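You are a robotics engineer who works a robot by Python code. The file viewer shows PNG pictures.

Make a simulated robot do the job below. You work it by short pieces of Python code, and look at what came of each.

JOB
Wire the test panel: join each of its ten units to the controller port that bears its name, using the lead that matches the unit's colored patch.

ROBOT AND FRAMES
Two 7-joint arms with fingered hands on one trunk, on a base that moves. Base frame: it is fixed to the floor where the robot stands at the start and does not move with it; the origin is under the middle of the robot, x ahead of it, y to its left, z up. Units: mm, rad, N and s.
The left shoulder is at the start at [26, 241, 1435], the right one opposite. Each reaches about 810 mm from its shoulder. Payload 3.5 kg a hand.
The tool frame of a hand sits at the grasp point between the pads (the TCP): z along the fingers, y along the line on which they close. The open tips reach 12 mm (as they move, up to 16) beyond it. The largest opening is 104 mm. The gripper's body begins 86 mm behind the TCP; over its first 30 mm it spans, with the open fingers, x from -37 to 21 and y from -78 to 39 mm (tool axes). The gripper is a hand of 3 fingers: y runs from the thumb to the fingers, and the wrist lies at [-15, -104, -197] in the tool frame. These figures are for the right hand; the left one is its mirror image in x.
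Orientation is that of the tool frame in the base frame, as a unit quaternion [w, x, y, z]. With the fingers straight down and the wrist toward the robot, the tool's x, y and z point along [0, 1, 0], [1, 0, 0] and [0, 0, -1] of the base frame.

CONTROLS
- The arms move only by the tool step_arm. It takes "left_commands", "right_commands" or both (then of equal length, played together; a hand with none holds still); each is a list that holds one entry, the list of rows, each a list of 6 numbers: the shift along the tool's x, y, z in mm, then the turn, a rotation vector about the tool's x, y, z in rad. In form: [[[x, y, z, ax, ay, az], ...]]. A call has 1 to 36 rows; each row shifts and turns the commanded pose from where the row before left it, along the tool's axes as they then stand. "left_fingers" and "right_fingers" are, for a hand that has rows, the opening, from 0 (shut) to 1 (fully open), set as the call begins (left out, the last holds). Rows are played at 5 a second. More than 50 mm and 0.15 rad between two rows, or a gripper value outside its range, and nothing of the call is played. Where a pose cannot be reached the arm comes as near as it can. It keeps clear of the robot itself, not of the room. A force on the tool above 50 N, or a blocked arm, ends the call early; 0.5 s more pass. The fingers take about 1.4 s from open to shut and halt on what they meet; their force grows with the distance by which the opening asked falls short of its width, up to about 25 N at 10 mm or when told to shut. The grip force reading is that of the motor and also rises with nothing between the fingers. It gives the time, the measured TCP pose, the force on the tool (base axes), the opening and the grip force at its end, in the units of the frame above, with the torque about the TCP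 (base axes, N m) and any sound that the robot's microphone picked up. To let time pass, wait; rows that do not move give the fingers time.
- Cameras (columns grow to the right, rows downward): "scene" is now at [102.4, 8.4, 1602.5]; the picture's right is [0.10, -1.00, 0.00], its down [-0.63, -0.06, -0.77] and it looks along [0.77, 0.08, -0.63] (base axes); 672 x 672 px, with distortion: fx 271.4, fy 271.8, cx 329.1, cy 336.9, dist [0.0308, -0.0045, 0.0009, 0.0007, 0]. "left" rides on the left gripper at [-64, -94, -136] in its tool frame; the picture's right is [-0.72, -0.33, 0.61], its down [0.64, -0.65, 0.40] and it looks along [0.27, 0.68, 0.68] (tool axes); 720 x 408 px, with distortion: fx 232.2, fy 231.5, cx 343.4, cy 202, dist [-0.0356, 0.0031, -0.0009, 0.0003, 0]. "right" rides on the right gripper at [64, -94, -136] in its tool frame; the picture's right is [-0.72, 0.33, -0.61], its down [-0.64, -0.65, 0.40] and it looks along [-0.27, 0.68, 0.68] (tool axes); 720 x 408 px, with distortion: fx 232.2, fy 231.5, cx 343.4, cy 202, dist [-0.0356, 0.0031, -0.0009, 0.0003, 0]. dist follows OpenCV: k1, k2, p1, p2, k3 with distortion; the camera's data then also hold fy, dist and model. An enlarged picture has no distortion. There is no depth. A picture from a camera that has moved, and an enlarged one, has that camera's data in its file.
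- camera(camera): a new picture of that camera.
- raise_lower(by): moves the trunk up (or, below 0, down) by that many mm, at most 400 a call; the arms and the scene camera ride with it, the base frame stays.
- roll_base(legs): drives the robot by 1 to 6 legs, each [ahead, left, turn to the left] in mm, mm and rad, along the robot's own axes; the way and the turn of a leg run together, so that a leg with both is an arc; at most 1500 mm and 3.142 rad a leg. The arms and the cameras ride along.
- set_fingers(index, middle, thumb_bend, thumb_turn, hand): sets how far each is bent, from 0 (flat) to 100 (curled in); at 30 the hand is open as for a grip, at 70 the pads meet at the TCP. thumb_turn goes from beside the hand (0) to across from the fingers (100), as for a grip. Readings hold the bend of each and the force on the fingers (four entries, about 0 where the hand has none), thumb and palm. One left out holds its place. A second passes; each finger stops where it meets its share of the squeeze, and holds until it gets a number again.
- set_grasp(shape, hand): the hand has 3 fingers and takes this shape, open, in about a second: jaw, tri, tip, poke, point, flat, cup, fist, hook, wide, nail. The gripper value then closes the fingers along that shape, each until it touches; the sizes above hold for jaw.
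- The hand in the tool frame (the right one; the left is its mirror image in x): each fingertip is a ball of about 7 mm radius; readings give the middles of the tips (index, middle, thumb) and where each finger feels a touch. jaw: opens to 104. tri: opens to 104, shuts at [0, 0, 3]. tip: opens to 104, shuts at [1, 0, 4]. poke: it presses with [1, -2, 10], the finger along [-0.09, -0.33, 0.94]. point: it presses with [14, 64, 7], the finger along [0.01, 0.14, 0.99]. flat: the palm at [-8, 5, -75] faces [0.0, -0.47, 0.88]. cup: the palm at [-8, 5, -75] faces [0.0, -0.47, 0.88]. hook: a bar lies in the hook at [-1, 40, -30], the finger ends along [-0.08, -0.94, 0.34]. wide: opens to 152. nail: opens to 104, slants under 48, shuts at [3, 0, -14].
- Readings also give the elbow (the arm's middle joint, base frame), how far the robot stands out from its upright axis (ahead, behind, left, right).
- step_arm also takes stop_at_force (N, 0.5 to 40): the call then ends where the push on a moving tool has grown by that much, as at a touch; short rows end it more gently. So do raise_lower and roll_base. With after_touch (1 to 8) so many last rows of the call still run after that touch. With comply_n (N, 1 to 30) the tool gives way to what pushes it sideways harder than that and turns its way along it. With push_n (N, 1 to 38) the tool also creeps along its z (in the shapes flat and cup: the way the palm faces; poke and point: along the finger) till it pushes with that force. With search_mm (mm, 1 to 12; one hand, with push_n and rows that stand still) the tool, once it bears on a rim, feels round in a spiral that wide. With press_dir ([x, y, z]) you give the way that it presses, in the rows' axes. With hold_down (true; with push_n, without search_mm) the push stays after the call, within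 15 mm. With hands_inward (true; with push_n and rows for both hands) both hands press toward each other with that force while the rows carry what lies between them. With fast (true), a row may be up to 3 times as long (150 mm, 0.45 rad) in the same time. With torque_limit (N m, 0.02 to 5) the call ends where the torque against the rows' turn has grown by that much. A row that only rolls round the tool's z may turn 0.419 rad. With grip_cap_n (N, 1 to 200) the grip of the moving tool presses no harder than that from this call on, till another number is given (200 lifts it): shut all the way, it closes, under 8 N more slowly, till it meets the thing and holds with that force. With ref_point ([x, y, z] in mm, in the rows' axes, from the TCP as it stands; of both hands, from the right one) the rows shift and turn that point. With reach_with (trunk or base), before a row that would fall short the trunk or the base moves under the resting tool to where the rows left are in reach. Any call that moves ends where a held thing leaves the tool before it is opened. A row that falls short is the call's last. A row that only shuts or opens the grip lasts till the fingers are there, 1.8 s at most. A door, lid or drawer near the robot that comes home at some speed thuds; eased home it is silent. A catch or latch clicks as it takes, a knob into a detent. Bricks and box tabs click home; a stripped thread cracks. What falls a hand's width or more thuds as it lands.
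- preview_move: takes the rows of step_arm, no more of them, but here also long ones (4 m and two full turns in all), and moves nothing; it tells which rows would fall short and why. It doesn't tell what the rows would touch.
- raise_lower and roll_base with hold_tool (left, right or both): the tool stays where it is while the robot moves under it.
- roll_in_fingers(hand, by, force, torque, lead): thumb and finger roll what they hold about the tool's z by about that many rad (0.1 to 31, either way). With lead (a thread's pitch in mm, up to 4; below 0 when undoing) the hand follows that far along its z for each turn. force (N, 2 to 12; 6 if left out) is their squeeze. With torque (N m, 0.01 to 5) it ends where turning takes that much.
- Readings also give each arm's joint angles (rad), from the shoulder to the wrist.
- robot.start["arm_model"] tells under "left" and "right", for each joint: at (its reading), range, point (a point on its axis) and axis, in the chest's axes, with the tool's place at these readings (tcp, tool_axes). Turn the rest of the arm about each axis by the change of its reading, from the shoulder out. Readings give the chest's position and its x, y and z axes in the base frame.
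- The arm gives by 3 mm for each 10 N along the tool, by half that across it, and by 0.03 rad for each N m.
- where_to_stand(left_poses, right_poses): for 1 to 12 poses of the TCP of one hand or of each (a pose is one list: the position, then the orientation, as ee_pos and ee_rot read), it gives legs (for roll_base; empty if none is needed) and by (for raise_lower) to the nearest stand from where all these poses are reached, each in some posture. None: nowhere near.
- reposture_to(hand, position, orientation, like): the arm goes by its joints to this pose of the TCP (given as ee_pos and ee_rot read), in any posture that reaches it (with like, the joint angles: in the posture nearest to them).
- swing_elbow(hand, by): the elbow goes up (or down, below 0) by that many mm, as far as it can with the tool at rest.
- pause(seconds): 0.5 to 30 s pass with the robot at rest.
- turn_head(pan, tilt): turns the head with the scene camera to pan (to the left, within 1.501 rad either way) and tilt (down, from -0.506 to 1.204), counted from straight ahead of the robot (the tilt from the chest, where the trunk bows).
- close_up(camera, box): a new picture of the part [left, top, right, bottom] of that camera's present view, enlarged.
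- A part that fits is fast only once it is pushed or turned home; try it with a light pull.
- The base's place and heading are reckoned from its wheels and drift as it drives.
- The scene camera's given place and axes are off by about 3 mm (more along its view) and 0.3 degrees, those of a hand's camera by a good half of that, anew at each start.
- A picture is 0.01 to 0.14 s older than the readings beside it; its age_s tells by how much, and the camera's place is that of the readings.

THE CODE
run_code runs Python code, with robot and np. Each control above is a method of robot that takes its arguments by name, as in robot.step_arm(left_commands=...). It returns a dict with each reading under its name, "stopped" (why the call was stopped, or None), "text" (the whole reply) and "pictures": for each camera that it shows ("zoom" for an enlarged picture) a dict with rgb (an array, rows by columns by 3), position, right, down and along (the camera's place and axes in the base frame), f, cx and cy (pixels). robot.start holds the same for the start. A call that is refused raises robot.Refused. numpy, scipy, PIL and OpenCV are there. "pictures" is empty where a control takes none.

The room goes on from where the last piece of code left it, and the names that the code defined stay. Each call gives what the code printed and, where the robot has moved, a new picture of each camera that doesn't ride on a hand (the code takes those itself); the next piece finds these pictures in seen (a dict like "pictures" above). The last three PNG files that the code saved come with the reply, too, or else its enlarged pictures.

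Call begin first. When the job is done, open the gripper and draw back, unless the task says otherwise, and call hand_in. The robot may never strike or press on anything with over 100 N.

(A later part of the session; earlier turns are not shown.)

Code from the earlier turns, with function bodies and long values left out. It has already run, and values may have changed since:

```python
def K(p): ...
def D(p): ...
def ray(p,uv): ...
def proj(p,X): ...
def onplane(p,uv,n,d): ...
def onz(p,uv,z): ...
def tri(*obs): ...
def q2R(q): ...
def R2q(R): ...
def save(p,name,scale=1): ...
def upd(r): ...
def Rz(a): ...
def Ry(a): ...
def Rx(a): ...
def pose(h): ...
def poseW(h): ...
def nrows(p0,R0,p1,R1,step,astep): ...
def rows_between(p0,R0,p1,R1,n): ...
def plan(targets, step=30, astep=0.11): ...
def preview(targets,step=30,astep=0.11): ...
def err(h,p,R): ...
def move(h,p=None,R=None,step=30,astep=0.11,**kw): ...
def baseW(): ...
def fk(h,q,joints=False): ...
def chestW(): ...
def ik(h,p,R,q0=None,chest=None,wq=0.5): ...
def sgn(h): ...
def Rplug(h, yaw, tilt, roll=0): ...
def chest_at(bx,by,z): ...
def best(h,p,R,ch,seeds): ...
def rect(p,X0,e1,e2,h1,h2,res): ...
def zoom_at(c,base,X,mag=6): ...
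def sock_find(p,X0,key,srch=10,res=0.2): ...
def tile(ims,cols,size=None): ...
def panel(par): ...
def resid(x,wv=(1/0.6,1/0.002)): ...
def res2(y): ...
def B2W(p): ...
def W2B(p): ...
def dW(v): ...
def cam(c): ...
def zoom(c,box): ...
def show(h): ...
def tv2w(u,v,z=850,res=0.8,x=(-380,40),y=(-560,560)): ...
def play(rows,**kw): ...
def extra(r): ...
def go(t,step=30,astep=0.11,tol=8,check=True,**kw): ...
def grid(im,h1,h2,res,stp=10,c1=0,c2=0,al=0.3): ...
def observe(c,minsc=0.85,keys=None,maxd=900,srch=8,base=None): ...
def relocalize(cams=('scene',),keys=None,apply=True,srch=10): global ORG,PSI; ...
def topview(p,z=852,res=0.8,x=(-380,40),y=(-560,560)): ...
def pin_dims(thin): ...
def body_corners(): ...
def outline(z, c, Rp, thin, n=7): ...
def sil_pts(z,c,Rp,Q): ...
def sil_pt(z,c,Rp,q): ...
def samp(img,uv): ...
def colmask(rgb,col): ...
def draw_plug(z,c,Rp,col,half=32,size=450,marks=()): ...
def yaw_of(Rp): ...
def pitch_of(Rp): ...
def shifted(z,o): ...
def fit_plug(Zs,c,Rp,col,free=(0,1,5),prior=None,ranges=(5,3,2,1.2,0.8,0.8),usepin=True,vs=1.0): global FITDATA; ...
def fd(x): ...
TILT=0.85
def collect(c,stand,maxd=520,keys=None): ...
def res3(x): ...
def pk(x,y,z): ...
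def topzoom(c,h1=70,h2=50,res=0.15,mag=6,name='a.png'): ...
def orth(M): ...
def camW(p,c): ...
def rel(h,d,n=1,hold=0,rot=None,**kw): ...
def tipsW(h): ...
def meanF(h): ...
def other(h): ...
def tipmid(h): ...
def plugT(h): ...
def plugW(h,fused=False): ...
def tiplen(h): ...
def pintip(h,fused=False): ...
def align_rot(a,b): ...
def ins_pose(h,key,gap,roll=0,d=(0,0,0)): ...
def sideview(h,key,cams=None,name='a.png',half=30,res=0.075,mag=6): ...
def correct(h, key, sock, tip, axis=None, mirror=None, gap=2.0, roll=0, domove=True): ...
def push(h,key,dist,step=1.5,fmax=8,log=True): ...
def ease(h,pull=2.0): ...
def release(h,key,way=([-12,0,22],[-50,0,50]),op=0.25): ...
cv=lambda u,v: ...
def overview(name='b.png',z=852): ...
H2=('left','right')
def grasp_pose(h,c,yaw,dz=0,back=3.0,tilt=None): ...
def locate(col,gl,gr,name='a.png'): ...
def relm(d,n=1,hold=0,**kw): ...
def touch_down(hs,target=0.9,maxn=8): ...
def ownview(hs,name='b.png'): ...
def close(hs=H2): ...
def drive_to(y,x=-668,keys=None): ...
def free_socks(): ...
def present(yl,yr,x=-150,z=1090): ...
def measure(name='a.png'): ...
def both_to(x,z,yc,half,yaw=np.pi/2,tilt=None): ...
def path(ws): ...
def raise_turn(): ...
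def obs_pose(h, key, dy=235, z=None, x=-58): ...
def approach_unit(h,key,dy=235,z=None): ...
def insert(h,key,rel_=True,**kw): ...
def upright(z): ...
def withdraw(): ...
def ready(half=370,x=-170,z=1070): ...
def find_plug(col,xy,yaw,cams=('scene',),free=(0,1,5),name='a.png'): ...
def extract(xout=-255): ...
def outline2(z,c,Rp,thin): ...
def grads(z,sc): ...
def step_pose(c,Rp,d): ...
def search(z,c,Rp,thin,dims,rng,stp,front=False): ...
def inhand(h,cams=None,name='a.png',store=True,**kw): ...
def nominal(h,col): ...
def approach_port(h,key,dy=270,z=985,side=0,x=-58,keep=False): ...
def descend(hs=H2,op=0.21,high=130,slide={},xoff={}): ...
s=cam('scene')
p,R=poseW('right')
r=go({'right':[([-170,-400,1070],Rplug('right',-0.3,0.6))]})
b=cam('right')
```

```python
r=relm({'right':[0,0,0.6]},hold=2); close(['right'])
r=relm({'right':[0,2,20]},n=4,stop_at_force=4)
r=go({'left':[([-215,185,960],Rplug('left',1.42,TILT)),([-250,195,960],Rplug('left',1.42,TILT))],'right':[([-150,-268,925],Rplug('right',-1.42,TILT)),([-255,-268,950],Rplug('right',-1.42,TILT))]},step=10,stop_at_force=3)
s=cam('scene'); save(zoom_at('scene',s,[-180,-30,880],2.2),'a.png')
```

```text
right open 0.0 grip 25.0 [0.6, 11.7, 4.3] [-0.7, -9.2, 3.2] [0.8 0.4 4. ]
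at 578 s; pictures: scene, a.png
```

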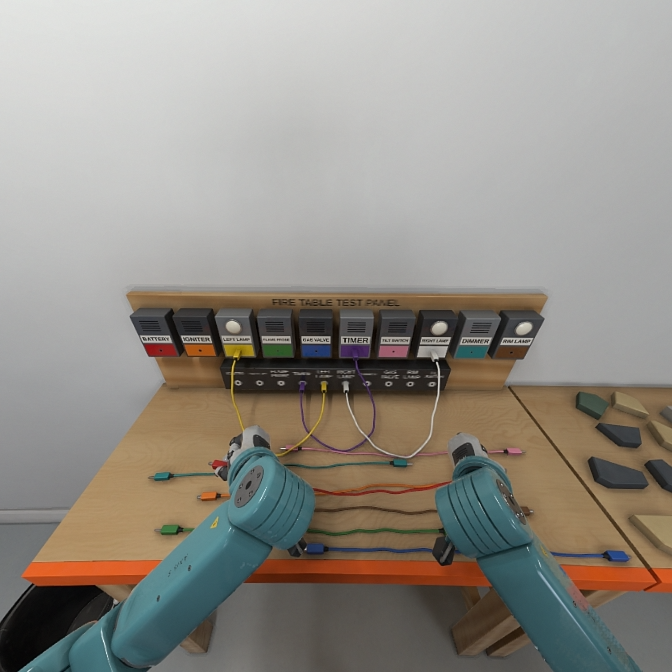

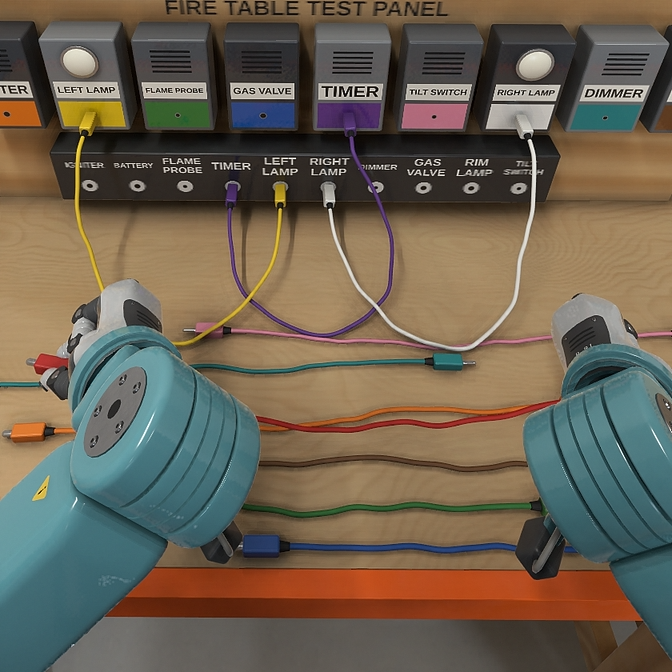

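```python
raise_turn(); drive_to(285); measure('c.png')
key=('u','BATTERY'); approach_unit('left',key,dy=250,z=1070)
```

```text
reloc n 10 shift [0.2  1.24] turn 0.0011 rms 0.14
base [-668.197  283.4      0.009]
left red from tips (along,left,up) [ 3.5 -0.5 -2.3] rot(roll,pitchdown,yaw) [ 0.051 -0.049  0.031] scores 0.63 0.60
right red from tips (along,left,up) [ 5.8  2.3 -2.6] rot(roll,pitchdown,yaw) [-0.15  -0.03   0.039] scores 0.65 0.57
q [ 1.08  0.61 -0.87  1.56  1.21 -0.88 -1.22]
right cam rel [-185. -359.   98.]
 predicted px: socket (519, 226) tip (457, 240) base (343, 255)
at 592 s; pictures: scene, c.png, a.png
```

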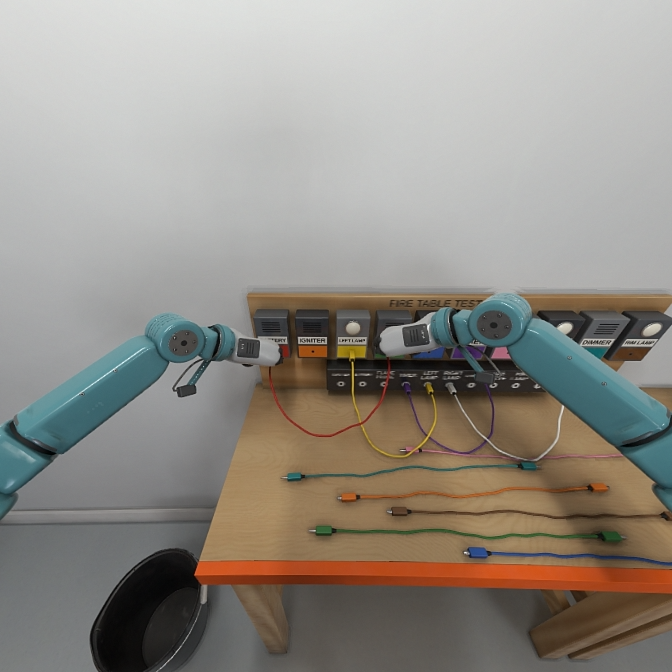

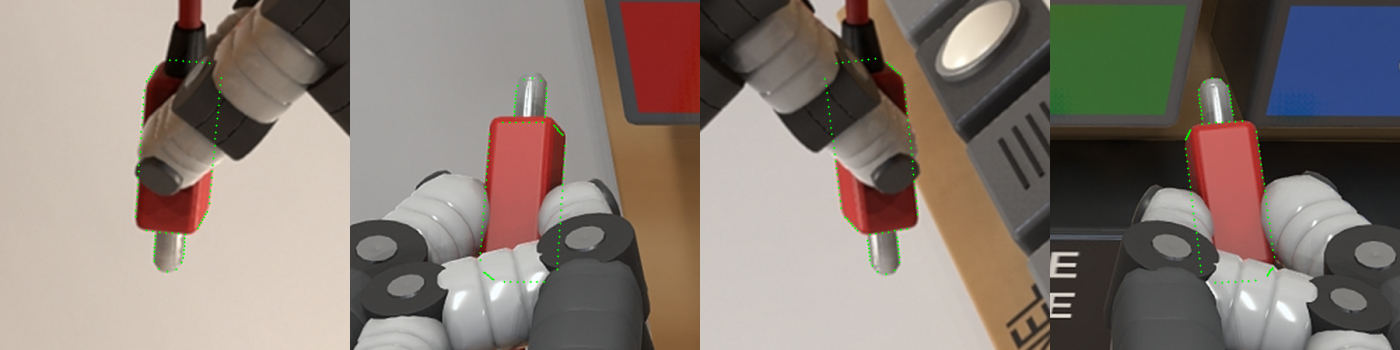

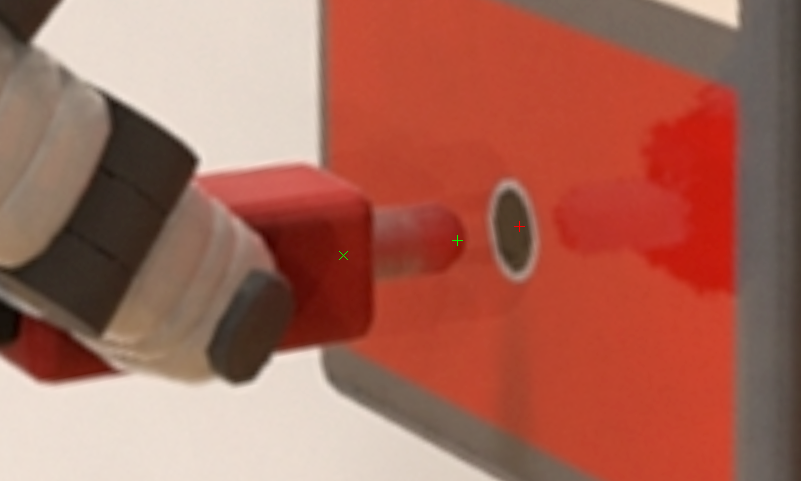

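```python
correct('left',key,(514,230),(466,235),(375,246.5),(556,221))
ok=insert('left',key)
if ok:
    import shutil; shutil.copy('a.png','c.png')
    key=('p','BATTERY'); approach_port('right',key,z=950,dy=290,side=-15)
```

```text
tip rel socket [-4.11  0.34  0.04] model change [1.33 0.82 0.48] pitch up 0.014 yaw -0.001
NOTE ['heard: snap']
-1.6:-0 -0.7:-0 0.9:0 1.5:2 3.5:2 4.2:3 4.5:4 4.4:5 4.8:6 6.4:9 6.4:10 10.4:8 10.9:8 11.2:12 11.4:14 last F [-13.5, 0.5, -0.7] snap True
eased: F [ 2.  -0.4 -0.4]
tip depth under pull [ 7.3  0.7 -0.3]
right cam rel [-185. -360.   98.]
 predicted px: socket (324, 141) tip (4, -269) base (-76, -264)
left cam rel [-209.   98.  107.]
 predicted px: socket (214, 118) tip (383, -206) base (433, -181)
q [ 0.92  0.5  -0.98  1.47  0.92 -0.64 -1.06]
left cam rel [-188.  403.   82.]
 predicted px: socket (279, 230) tip (334, 240) base (449, 250)
at 638 s; pictures: scene, c.png, a.png, b.png
```

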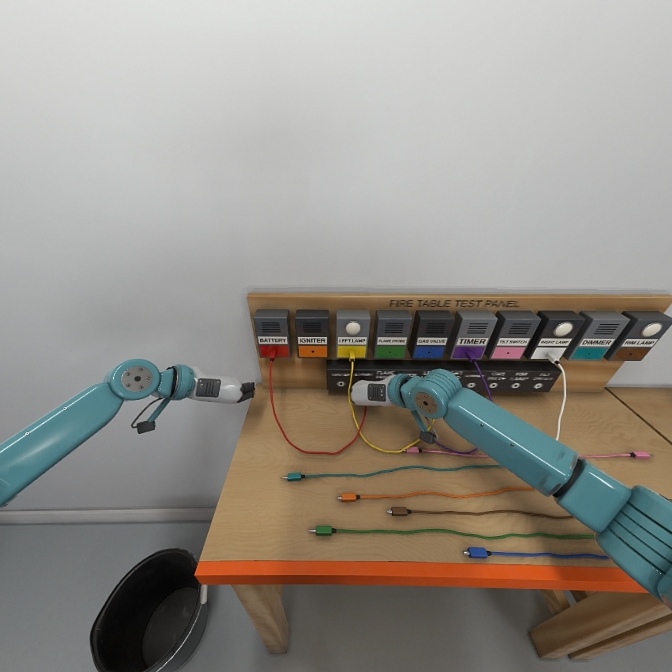

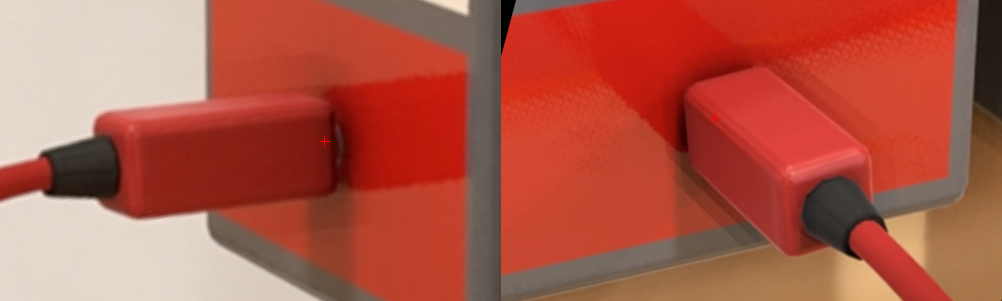

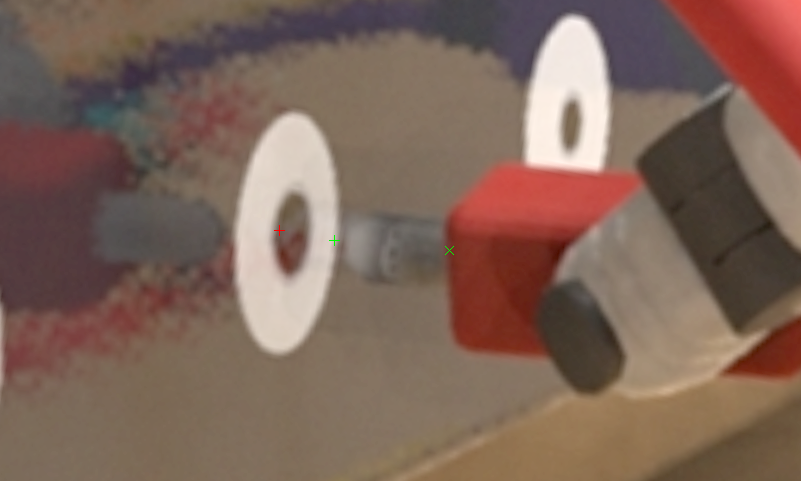

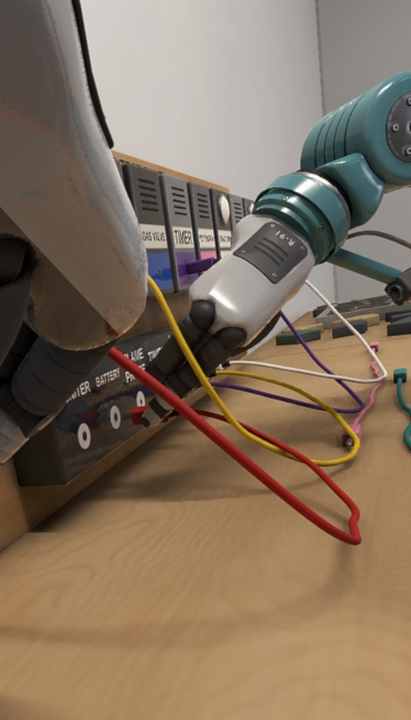

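```python
correct('right',key,(287,233),(343,244),(447,252),(226,233))
ok=insert('right',key)
if ok:
    withdraw(); ready(); drive_to(100); overview()
```

```text
tip rel socket [-5.1   0.49 -0.35] model change [-0.49  0.34  0.06] pitch up -0.005 yaw -0.001
NOTE ['heard: snap']
-2.2:-0 1.1:0 2.0:2 3.4:3 3.8:4 4.0:6 4.5:6 5.8:8 7.3:9 8.9:8 10.5:8 10.1:10 10.5:13 11.2:16 last F [-15.6, -1.3, 1.9] snap True
eased: F [ 1.6  1.2 -0.7]
tip depth under pull [11.  -0.   0.1]
left cam rel [-188.  403.   82.]
 predicted px: socket (174, 144) tip (492, -260) base (571, -258)
right cam rel [-217.  -85.  101.]
 predicted px: socket (280, 119) tip (118, -200) base (74, -176)
left elbow lowered 1081.3 [ 0.48  0.96  0.09  1.95  1.37 -1.38 -1.11]
right elbow lowered 1084.2 [ 0.44  0.97  0.12  1.97  1.37 -1.38 -1.09]
reloc n 7 shift [-1.18 -0.52] turn 0.0012 rms 0.07
base [-668.633   98.643    0.011]
at 672 s; pictures: scene, a.png, b.png
```

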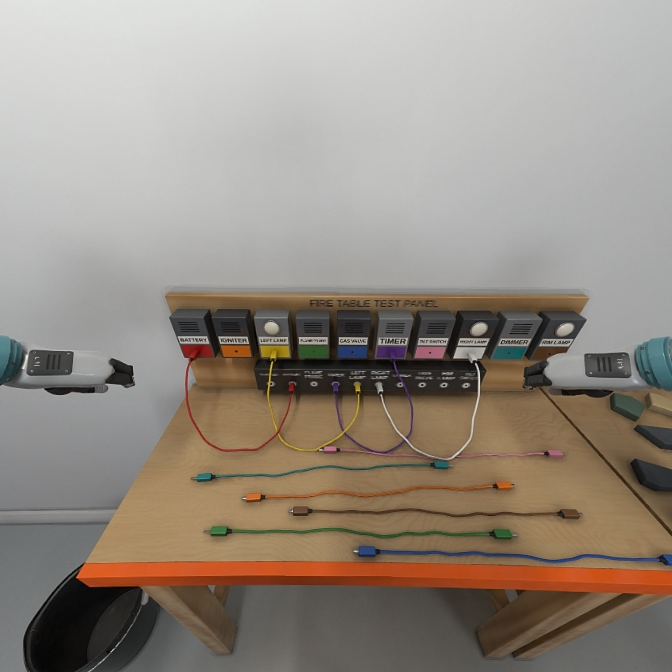

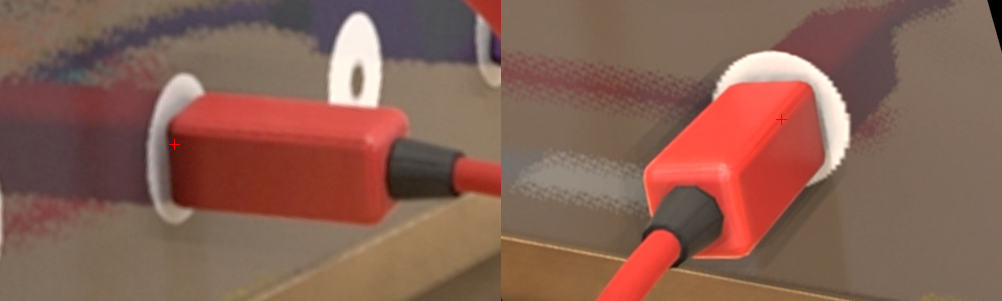

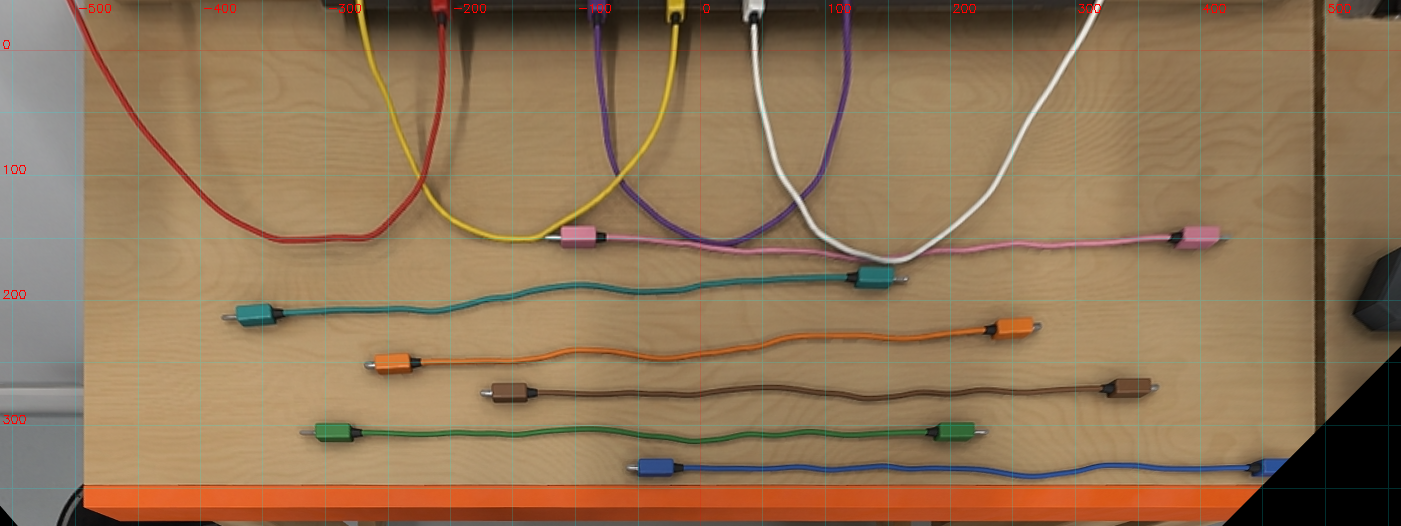

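```python
locate('teal',(-215,355,1.62),(-186,-138,-1.6))
descend(op=0.23,slide={'right':47},xoff={'right':-21})
b=cam('right'); save(upright(b),'c.png',1.0)
```

```text
teal c [-214.2  353.2  855.4] yaw 1.649 [(70, 88, [-0.0, -0.0])]
teal c [-184.5 -137.5  855.4] yaw -1.589 [(68, 88, [0.0, -0.0])]
left touch [[-196.2, 353.5, 856.6], [-234.8, 349.9, 857.6]] [-0.2  0.2  1.4]
right touch [[-195.9, -180.1, 857.0], [-215.2, -180.1, 859.2]] [-1.1  0.1  2.9]
right touch [[-163.9, -136.0, 858.4], [-204.4, -134.5, 859.3]] [-0.3 -1.8  3.6]
left q [ 0.31  0.14 -0.63  1.8  -0.78 -1.7   0.2 ] elbow [-523.  369.  944.]
right q [ 0.36  0.11 -0.61  1.72 -0.77 -1.63  0.18] elbow [-504. -155.  947.]
at 696 s; pictures: scene, a.png, b.png, c.png
```

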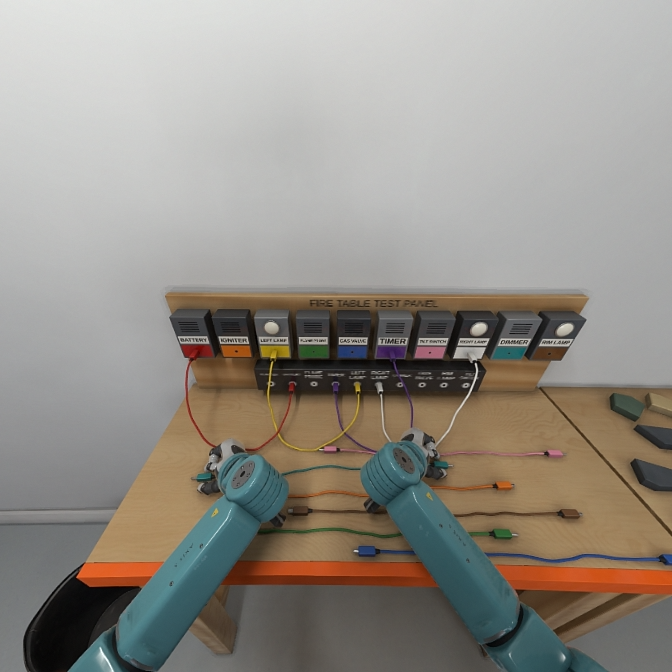

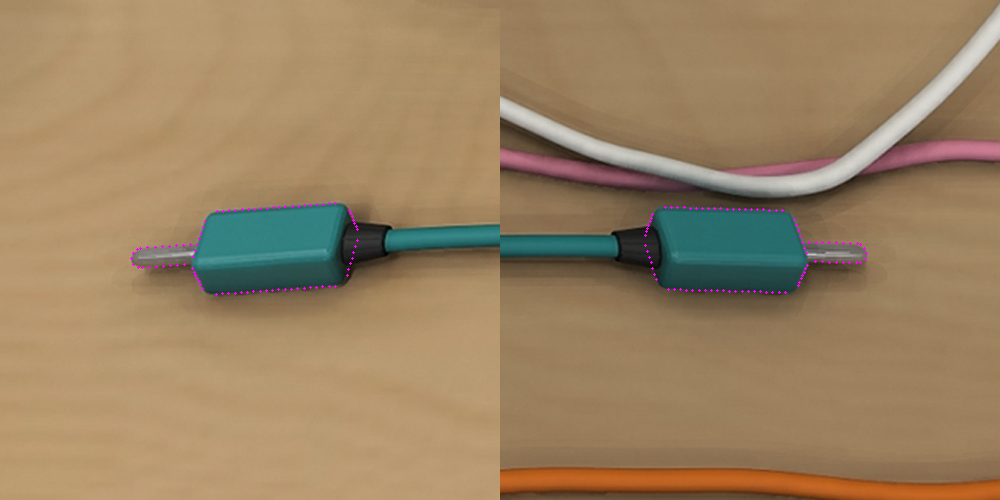

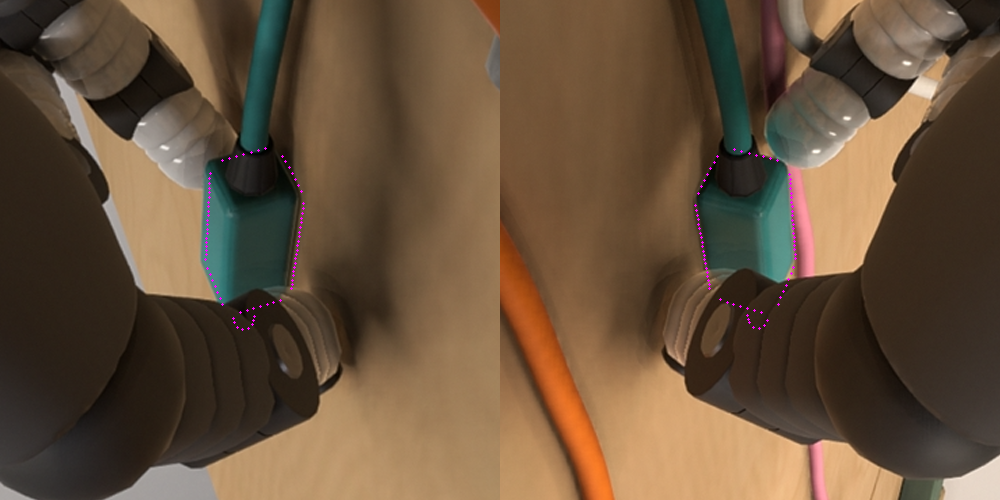

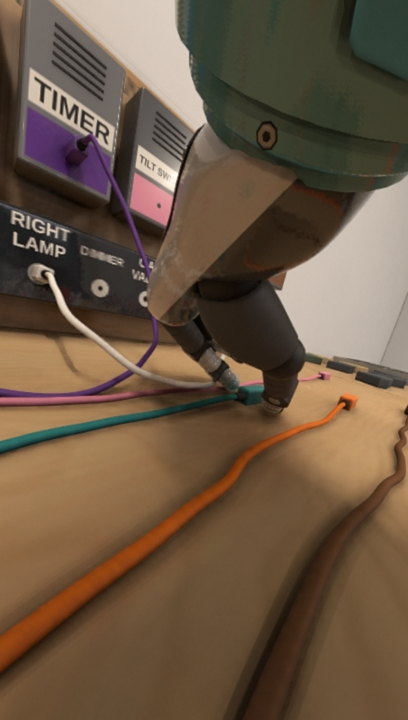

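```python
r=relm({'left':[0,0,0],'right':[-0.5,0.8,0.6]},hold=2)
close(); extract()
b=cam('right'); save(upright(b),'c.png',1.0)
```

```text
left open 2.9 grip 25.3 [-0.8, 8.7, 5.1] [-0.8, -11.0, 3.3] [0.9 0.3 3.4]
right open 3.2 grip 25.1 [1.0, 9.2, 4.9] [-1.1, -10.9, 3.2] [ 0.6 -0.3  2.4]
left open 3.9 grip 11.3 F [0.7 1.1 0.3]
right open 3.2 grip 11.6 F [ 0.8 -0.2 -0.7]
at 705 s; pictures: scene, a.png, c.png
```

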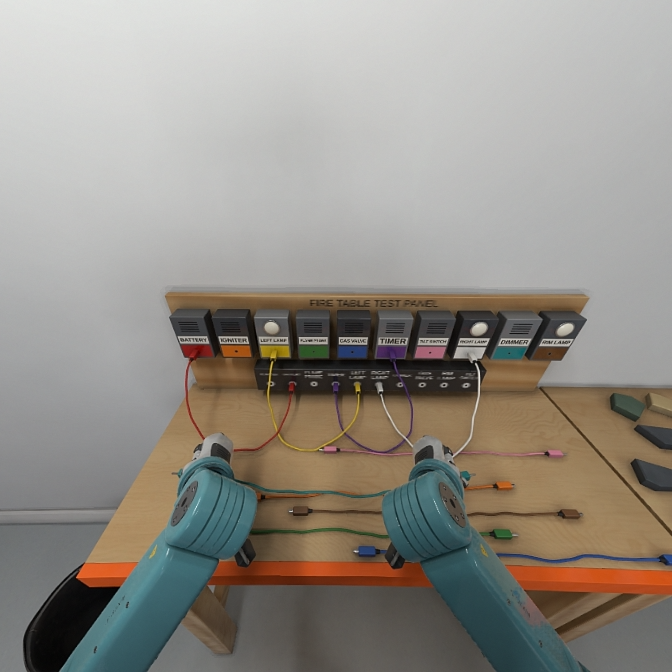

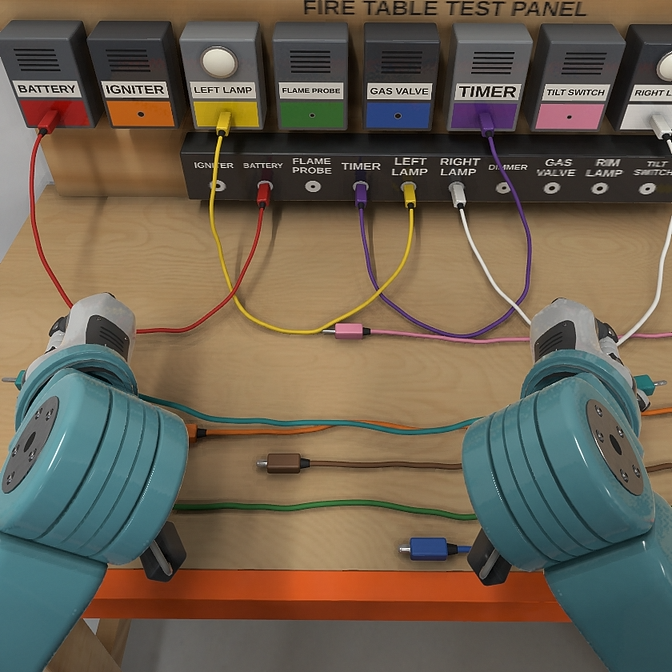

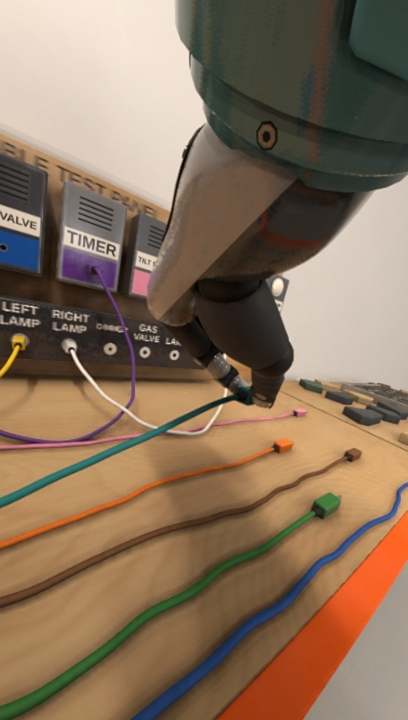

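```python
raise_turn(); drive_to(-190); measure('c.png')
key=('u','DIMMER'); approach_unit('right',key,dy=235,z=1070)
```

```text
reloc n 8 shift [-0.16  0.1 ] turn 0.0014 rms 0.05
base [-667.724 -192.045    0.013]
left teal from tips (along,left,up) [ 0.7  0.1 -3.7] rot(roll,pitchdown,yaw) [ 0.   -0.    0.08] scores 0.69 0.56
right teal from tips (along,left,up) [ 5.6  1.9 -2.8] rot(roll,pitchdown,yaw) [-0.1   -0.009 -0.011] scores 0.66 0.61
q [ 0.96  0.6  -0.74  1.66  1.09 -0.93 -1.18]
left cam rel [-186.  350.   97.]
 predicted px: socket (282, 225) tip (341, 227) base (509, 248)
at 719 s; pictures: scene, c.png, a.png
```

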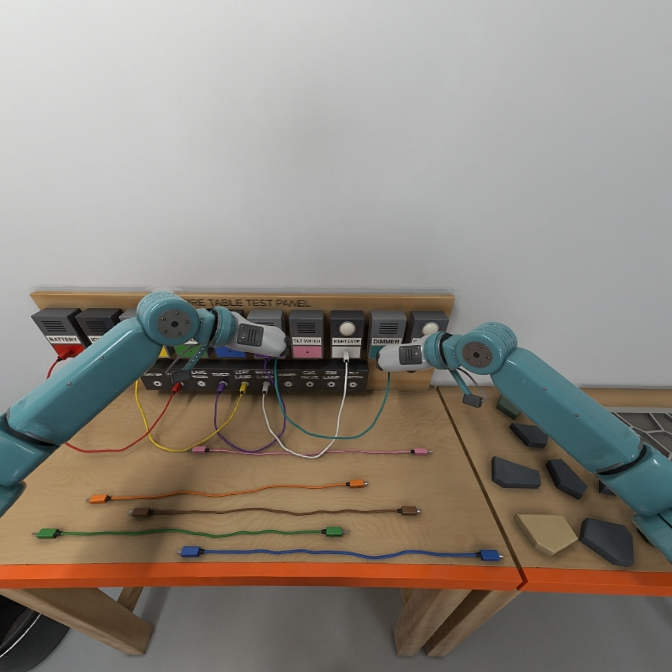

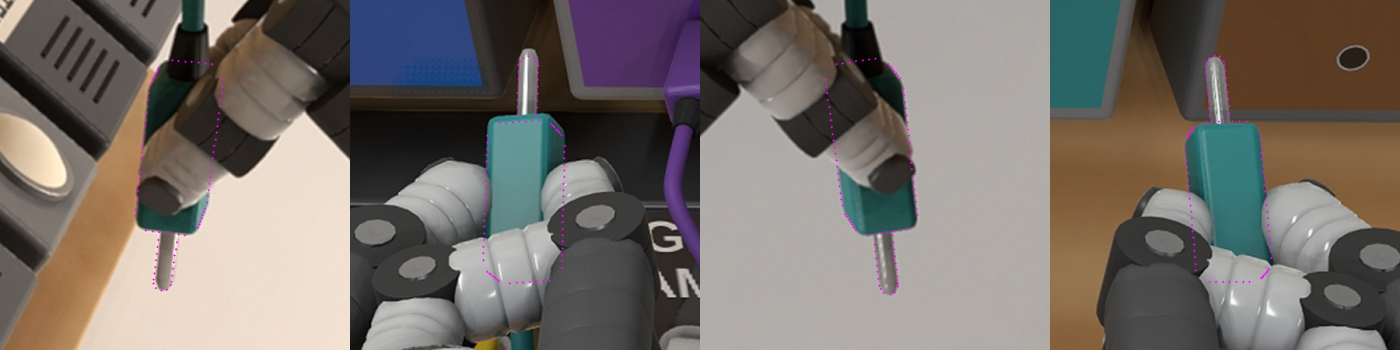

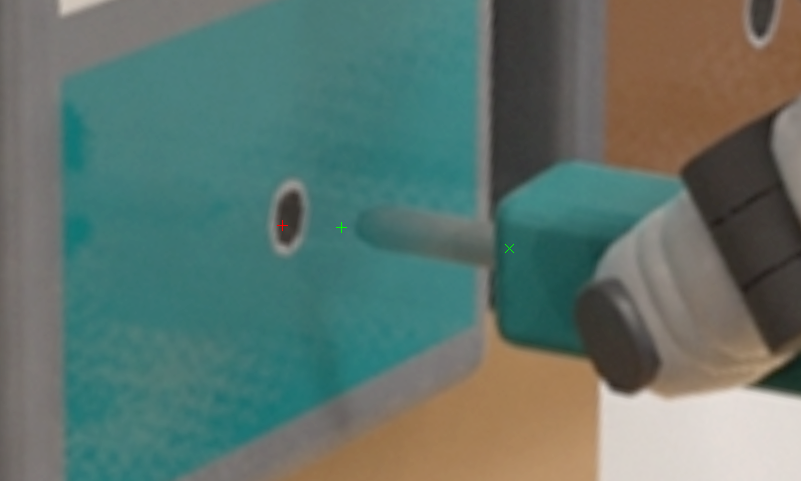

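```python
correct('right',key,(289,217),(355,225),(492,244))
ok=insert('right',key)
if ok:
    shutil.copy('a.png','c.png')
    key=('p','DIMMER'); approach_port('left',key,z=950,dy=310,side=-28)
```

```text
tip rel socket [-5.77 -0.    0.02] model change [-0.75 -0.04 -0.4 ] pitch up 0.012 yaw 0.003
NOTE ['heard: snap']
-0.3:0 1.2:0 1.6:1 3.2:2 5.1:3 4.5:3 7.0:2 7.6:4 7.7:4 9.0:6 11.0:8 11.2:9 11.7:10 15.3:8 14.7:8 15.1:11 15.3:15 last F [-15.3, -0.9, 1.1] snap True
eased: F [ 1.7  0.5 -0.4]
tip depth under pull [12.5  1.5 -1.2]
left cam rel [-186.  350.   97.]
 predicted px: socket (176, 141) tip (451, -255) base (567, -248)
right cam rel [-212.  -92.  101.]
 predicted px: socket (283, 119) tip (134, -212) base (65, -178)
q [ 0.91  0.52 -0.93  1.42  1.21 -0.66 -1.45]
right cam rel [-188. -421.   83.]
 predicted px: socket (522, 230) tip (450, 240) base (277, 253)
at 764 s; pictures: scene, c.png, a.png, b.png
```

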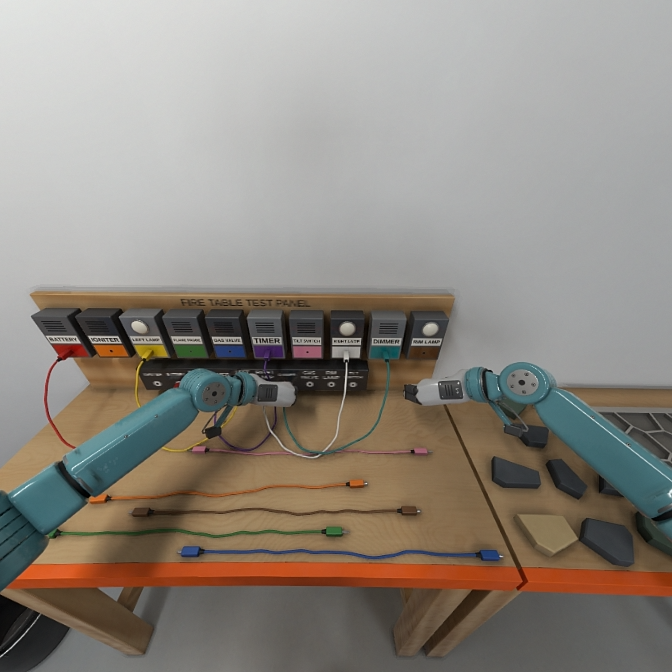

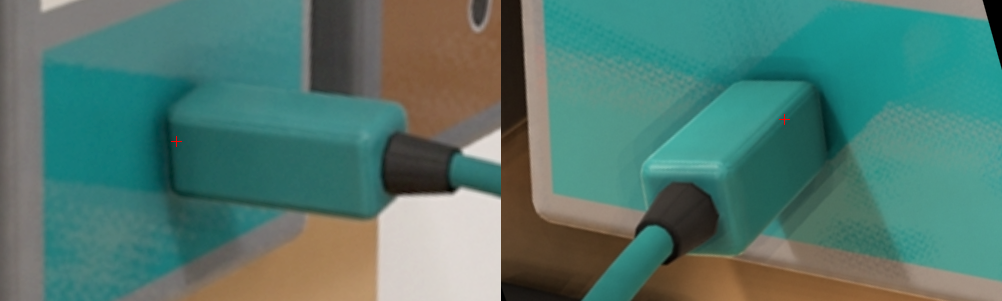

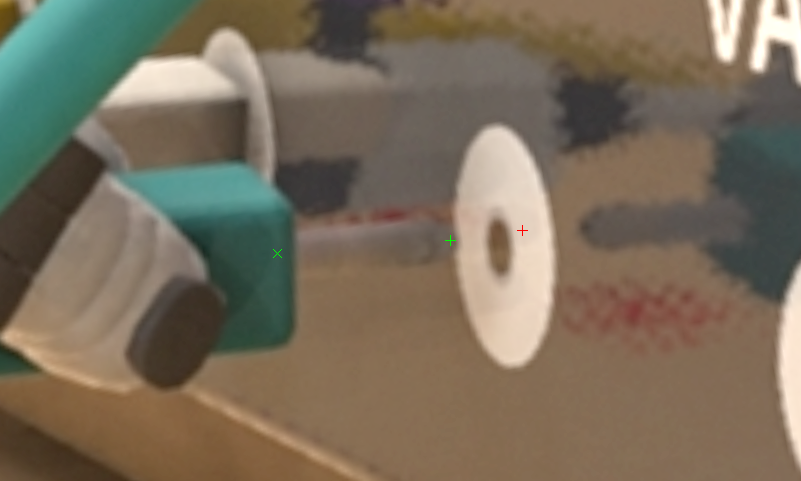

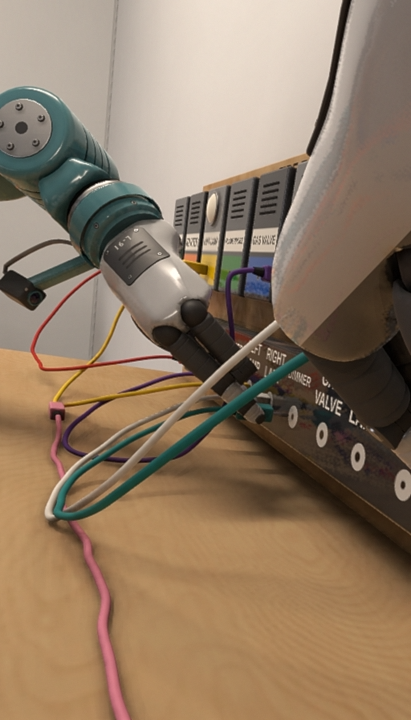

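```python
correct('left',key,(505,246),(449,238),(297,250),(579,227))
ok=insert('left',key)
if ok:
    withdraw(); ready(); drive_to(-150); overview()
    locate('pink',(-153,97),(-153,-398),name='c.png')
```

```text
tip rel socket [-5.49 -1.66  1.29] model change [ 0.79 -0.81  1.39] pitch up 0.004 yaw -0.003
NOTE ['heard: snap']
-0.8:-0 2.0:0 1.6:1 2.1:2 3.7:3 4.7:4 6.8:2 6.9:4 7.3:6 10.2:7 8.5:9 10.3:11 13.5:8 13.3:8 13.7:11 13.3:13 13.4:16 last F [-15.7, 1.2, 1.4] snap True
eased: F [ 1.5 -2.1 -1.4]
tip depth under pull [12.8 -1.6 -0. ]
right cam rel [-187. -421.   83.]
 predicted px: socket (326, 144) tip (43, -277) base (-73, -274)
left cam rel [-205.  104.   99.]
 predicted px: socket (212, 121) tip (378, -231) base (457, -200)
left elbow lowered 1079.2 [ 0.5   0.92  0.09  1.95  1.34 -1.43 -1.1 ]
right elbow lowered 1076.5 [ 0.43  0.94  0.16  1.97  1.37 -1.41 -1.1 ]
reloc n 6 shift [0.11 0.6 ] turn 0.0006 rms 0.04
base [-666.383 -149.764    0.01 ]
pink c [-152.4   97.2  855.4] yaw 1.567 [(75, 88, [0.0, -0.0])]
pink c [-152.4 -394.3  855.4] yaw -1.56 [(64, 88, [0.0, -0.0])]
at 798 s; pictures: scene, a.png, b.png, c.png
```

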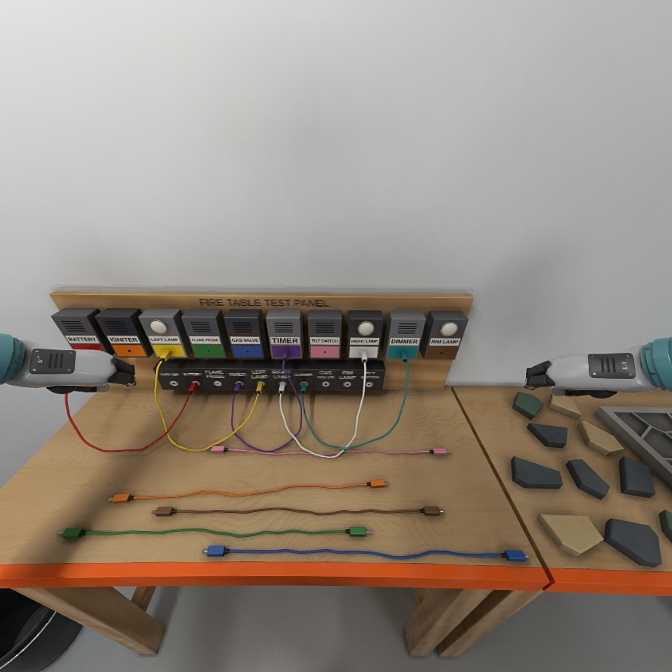

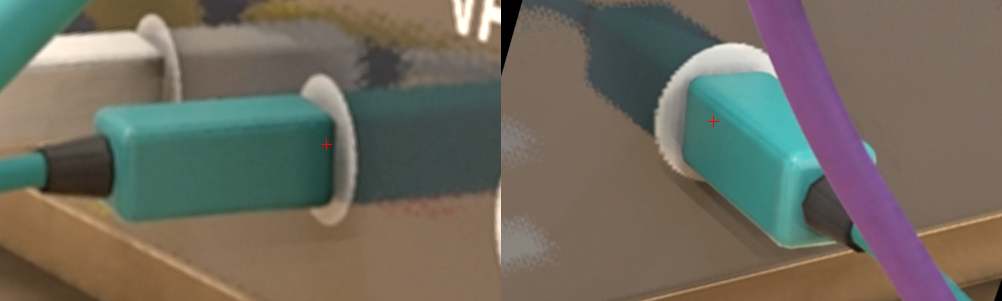

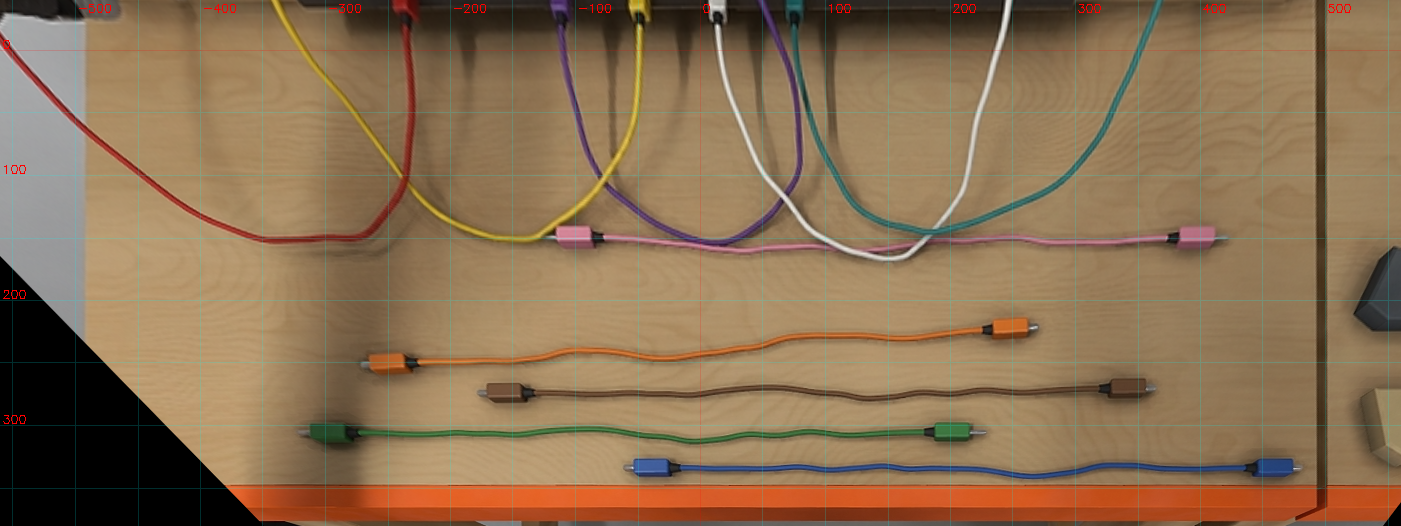

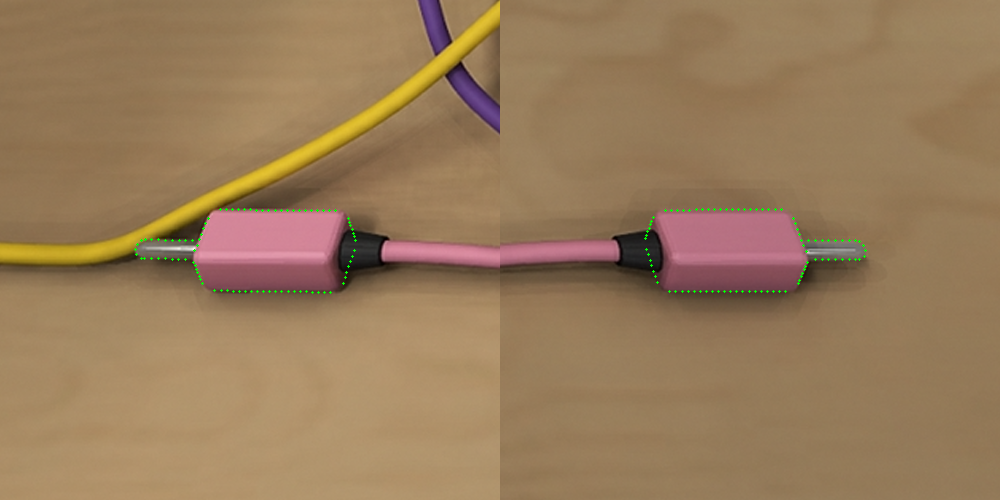

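```python
descend(op=0.22,slide={'left':46},xoff={'left':-22})
b=cam('left'); save(upright(b),'c.png',1.0)
```

```text
left touch [[-162.5, 136.0, 858.2], [-181.8, 137.6, 858.8]] [-0.1  0.2  2.7]
right touch [[-135.5, -392.0, 857.5], [-168.2, -391.5, 856.8]] [0.1 0.2 1. ]
STOPPED stopped in row 2 (right hand): the held thing left the tool; the commanded pose is now the measured one
left touch [[-131.9, 94.5, 858.3], [-171.0, 94.8, 858.5]] [ 0.3 -0.1  1.3]
left q [ 0.53  0.2  -0.75  1.61 -0.58 -1.64  0.28] elbow [-468.  134.  967.]
right q [ 0.51  0.22 -0.73  1.63 -0.59 -1.66  0.28] elbow [-467. -432.  966.]
at 819 s; pictures: scene, b.png, c.png
```

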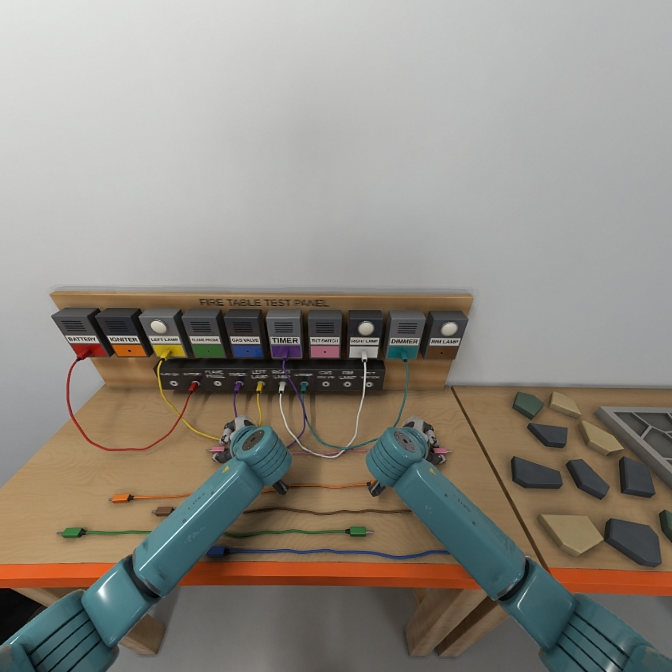

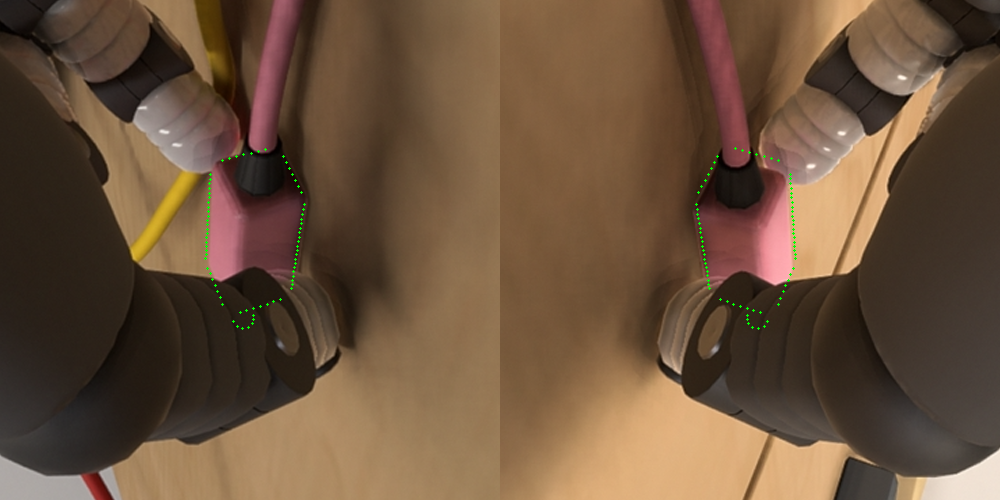

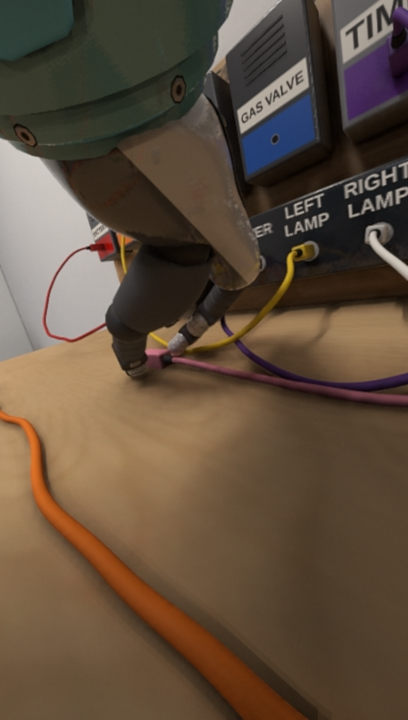

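```python
touch_down(H2); close(); extract()
```

```text
left touch [[-131.9, 94.4, 858.3], [-171.0, 94.7, 858.5]] [ 0.2 -0.3  1.5]
right touch [[-134.9, -393.2, 856.6], [-172.3, -393.5, 857.7]] [0.  0.  3.1]
left open 3.0 grip 25.1 [-0.7, 9.1, 4.3] [1.2, -10.9, 2.6] [0.5 0.  2.7]
right open 6.1 grip 25.5 [0.8, 9.4, 4.8] [-1.3, -10.7, 1.4] [0.7 0.3 3.1]
left open 1.5 grip 11.2 F [-0.1 -0.3 -0.6]
right open 4.8 grip 11.2 F [-0.7  0.2  0.8]
at 829 s; pictures: scene, a.png
```

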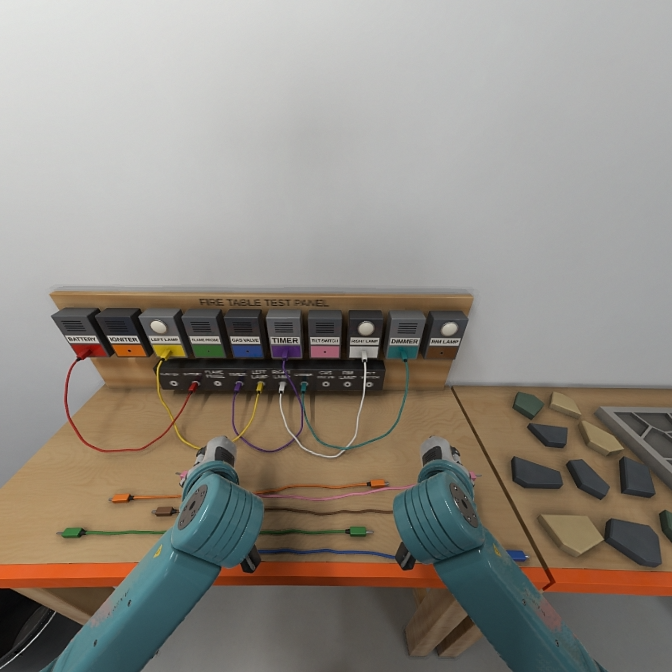

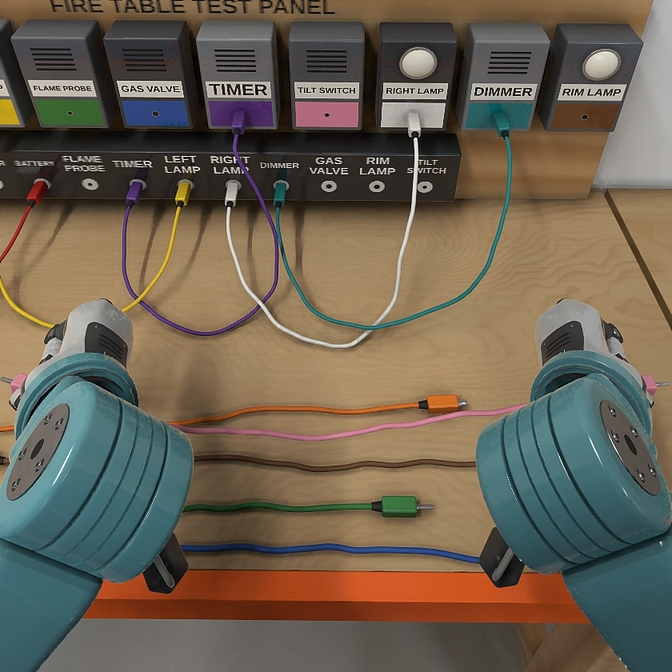

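```python
raise_turn(); drive_to(-200); measure('c.png')
key=('u','TILT SWITCH'); approach_unit('left',key,dy=245,z=1075)
```

```text
reloc n 7 shift [-0.23 -0.18] turn -0.0003 rms 0.08
base [-662.949 -201.66     0.01 ]
left pink from tips (along,left,up) [ 0.3 -0.2 -2.1] rot(roll,pitchdown,yaw) [ 0.2   -0.008 -0.073] scores 0.68 0.50
right pink from tips (along,left,up) [ 3.9  1.5 -3.6] rot(roll,pitchdown,yaw) [-0.05   0.016 -0.069] scores 0.61 0.53
q [ 0.97  0.35 -0.76  1.61  0.77 -0.99 -0.99]
right cam rel [-184. -357.  103.]
 predicted px: socket (518, 225) tip (442, 230) base (273, 251)
at 841 s; pictures: scene, c.png, a.png
```

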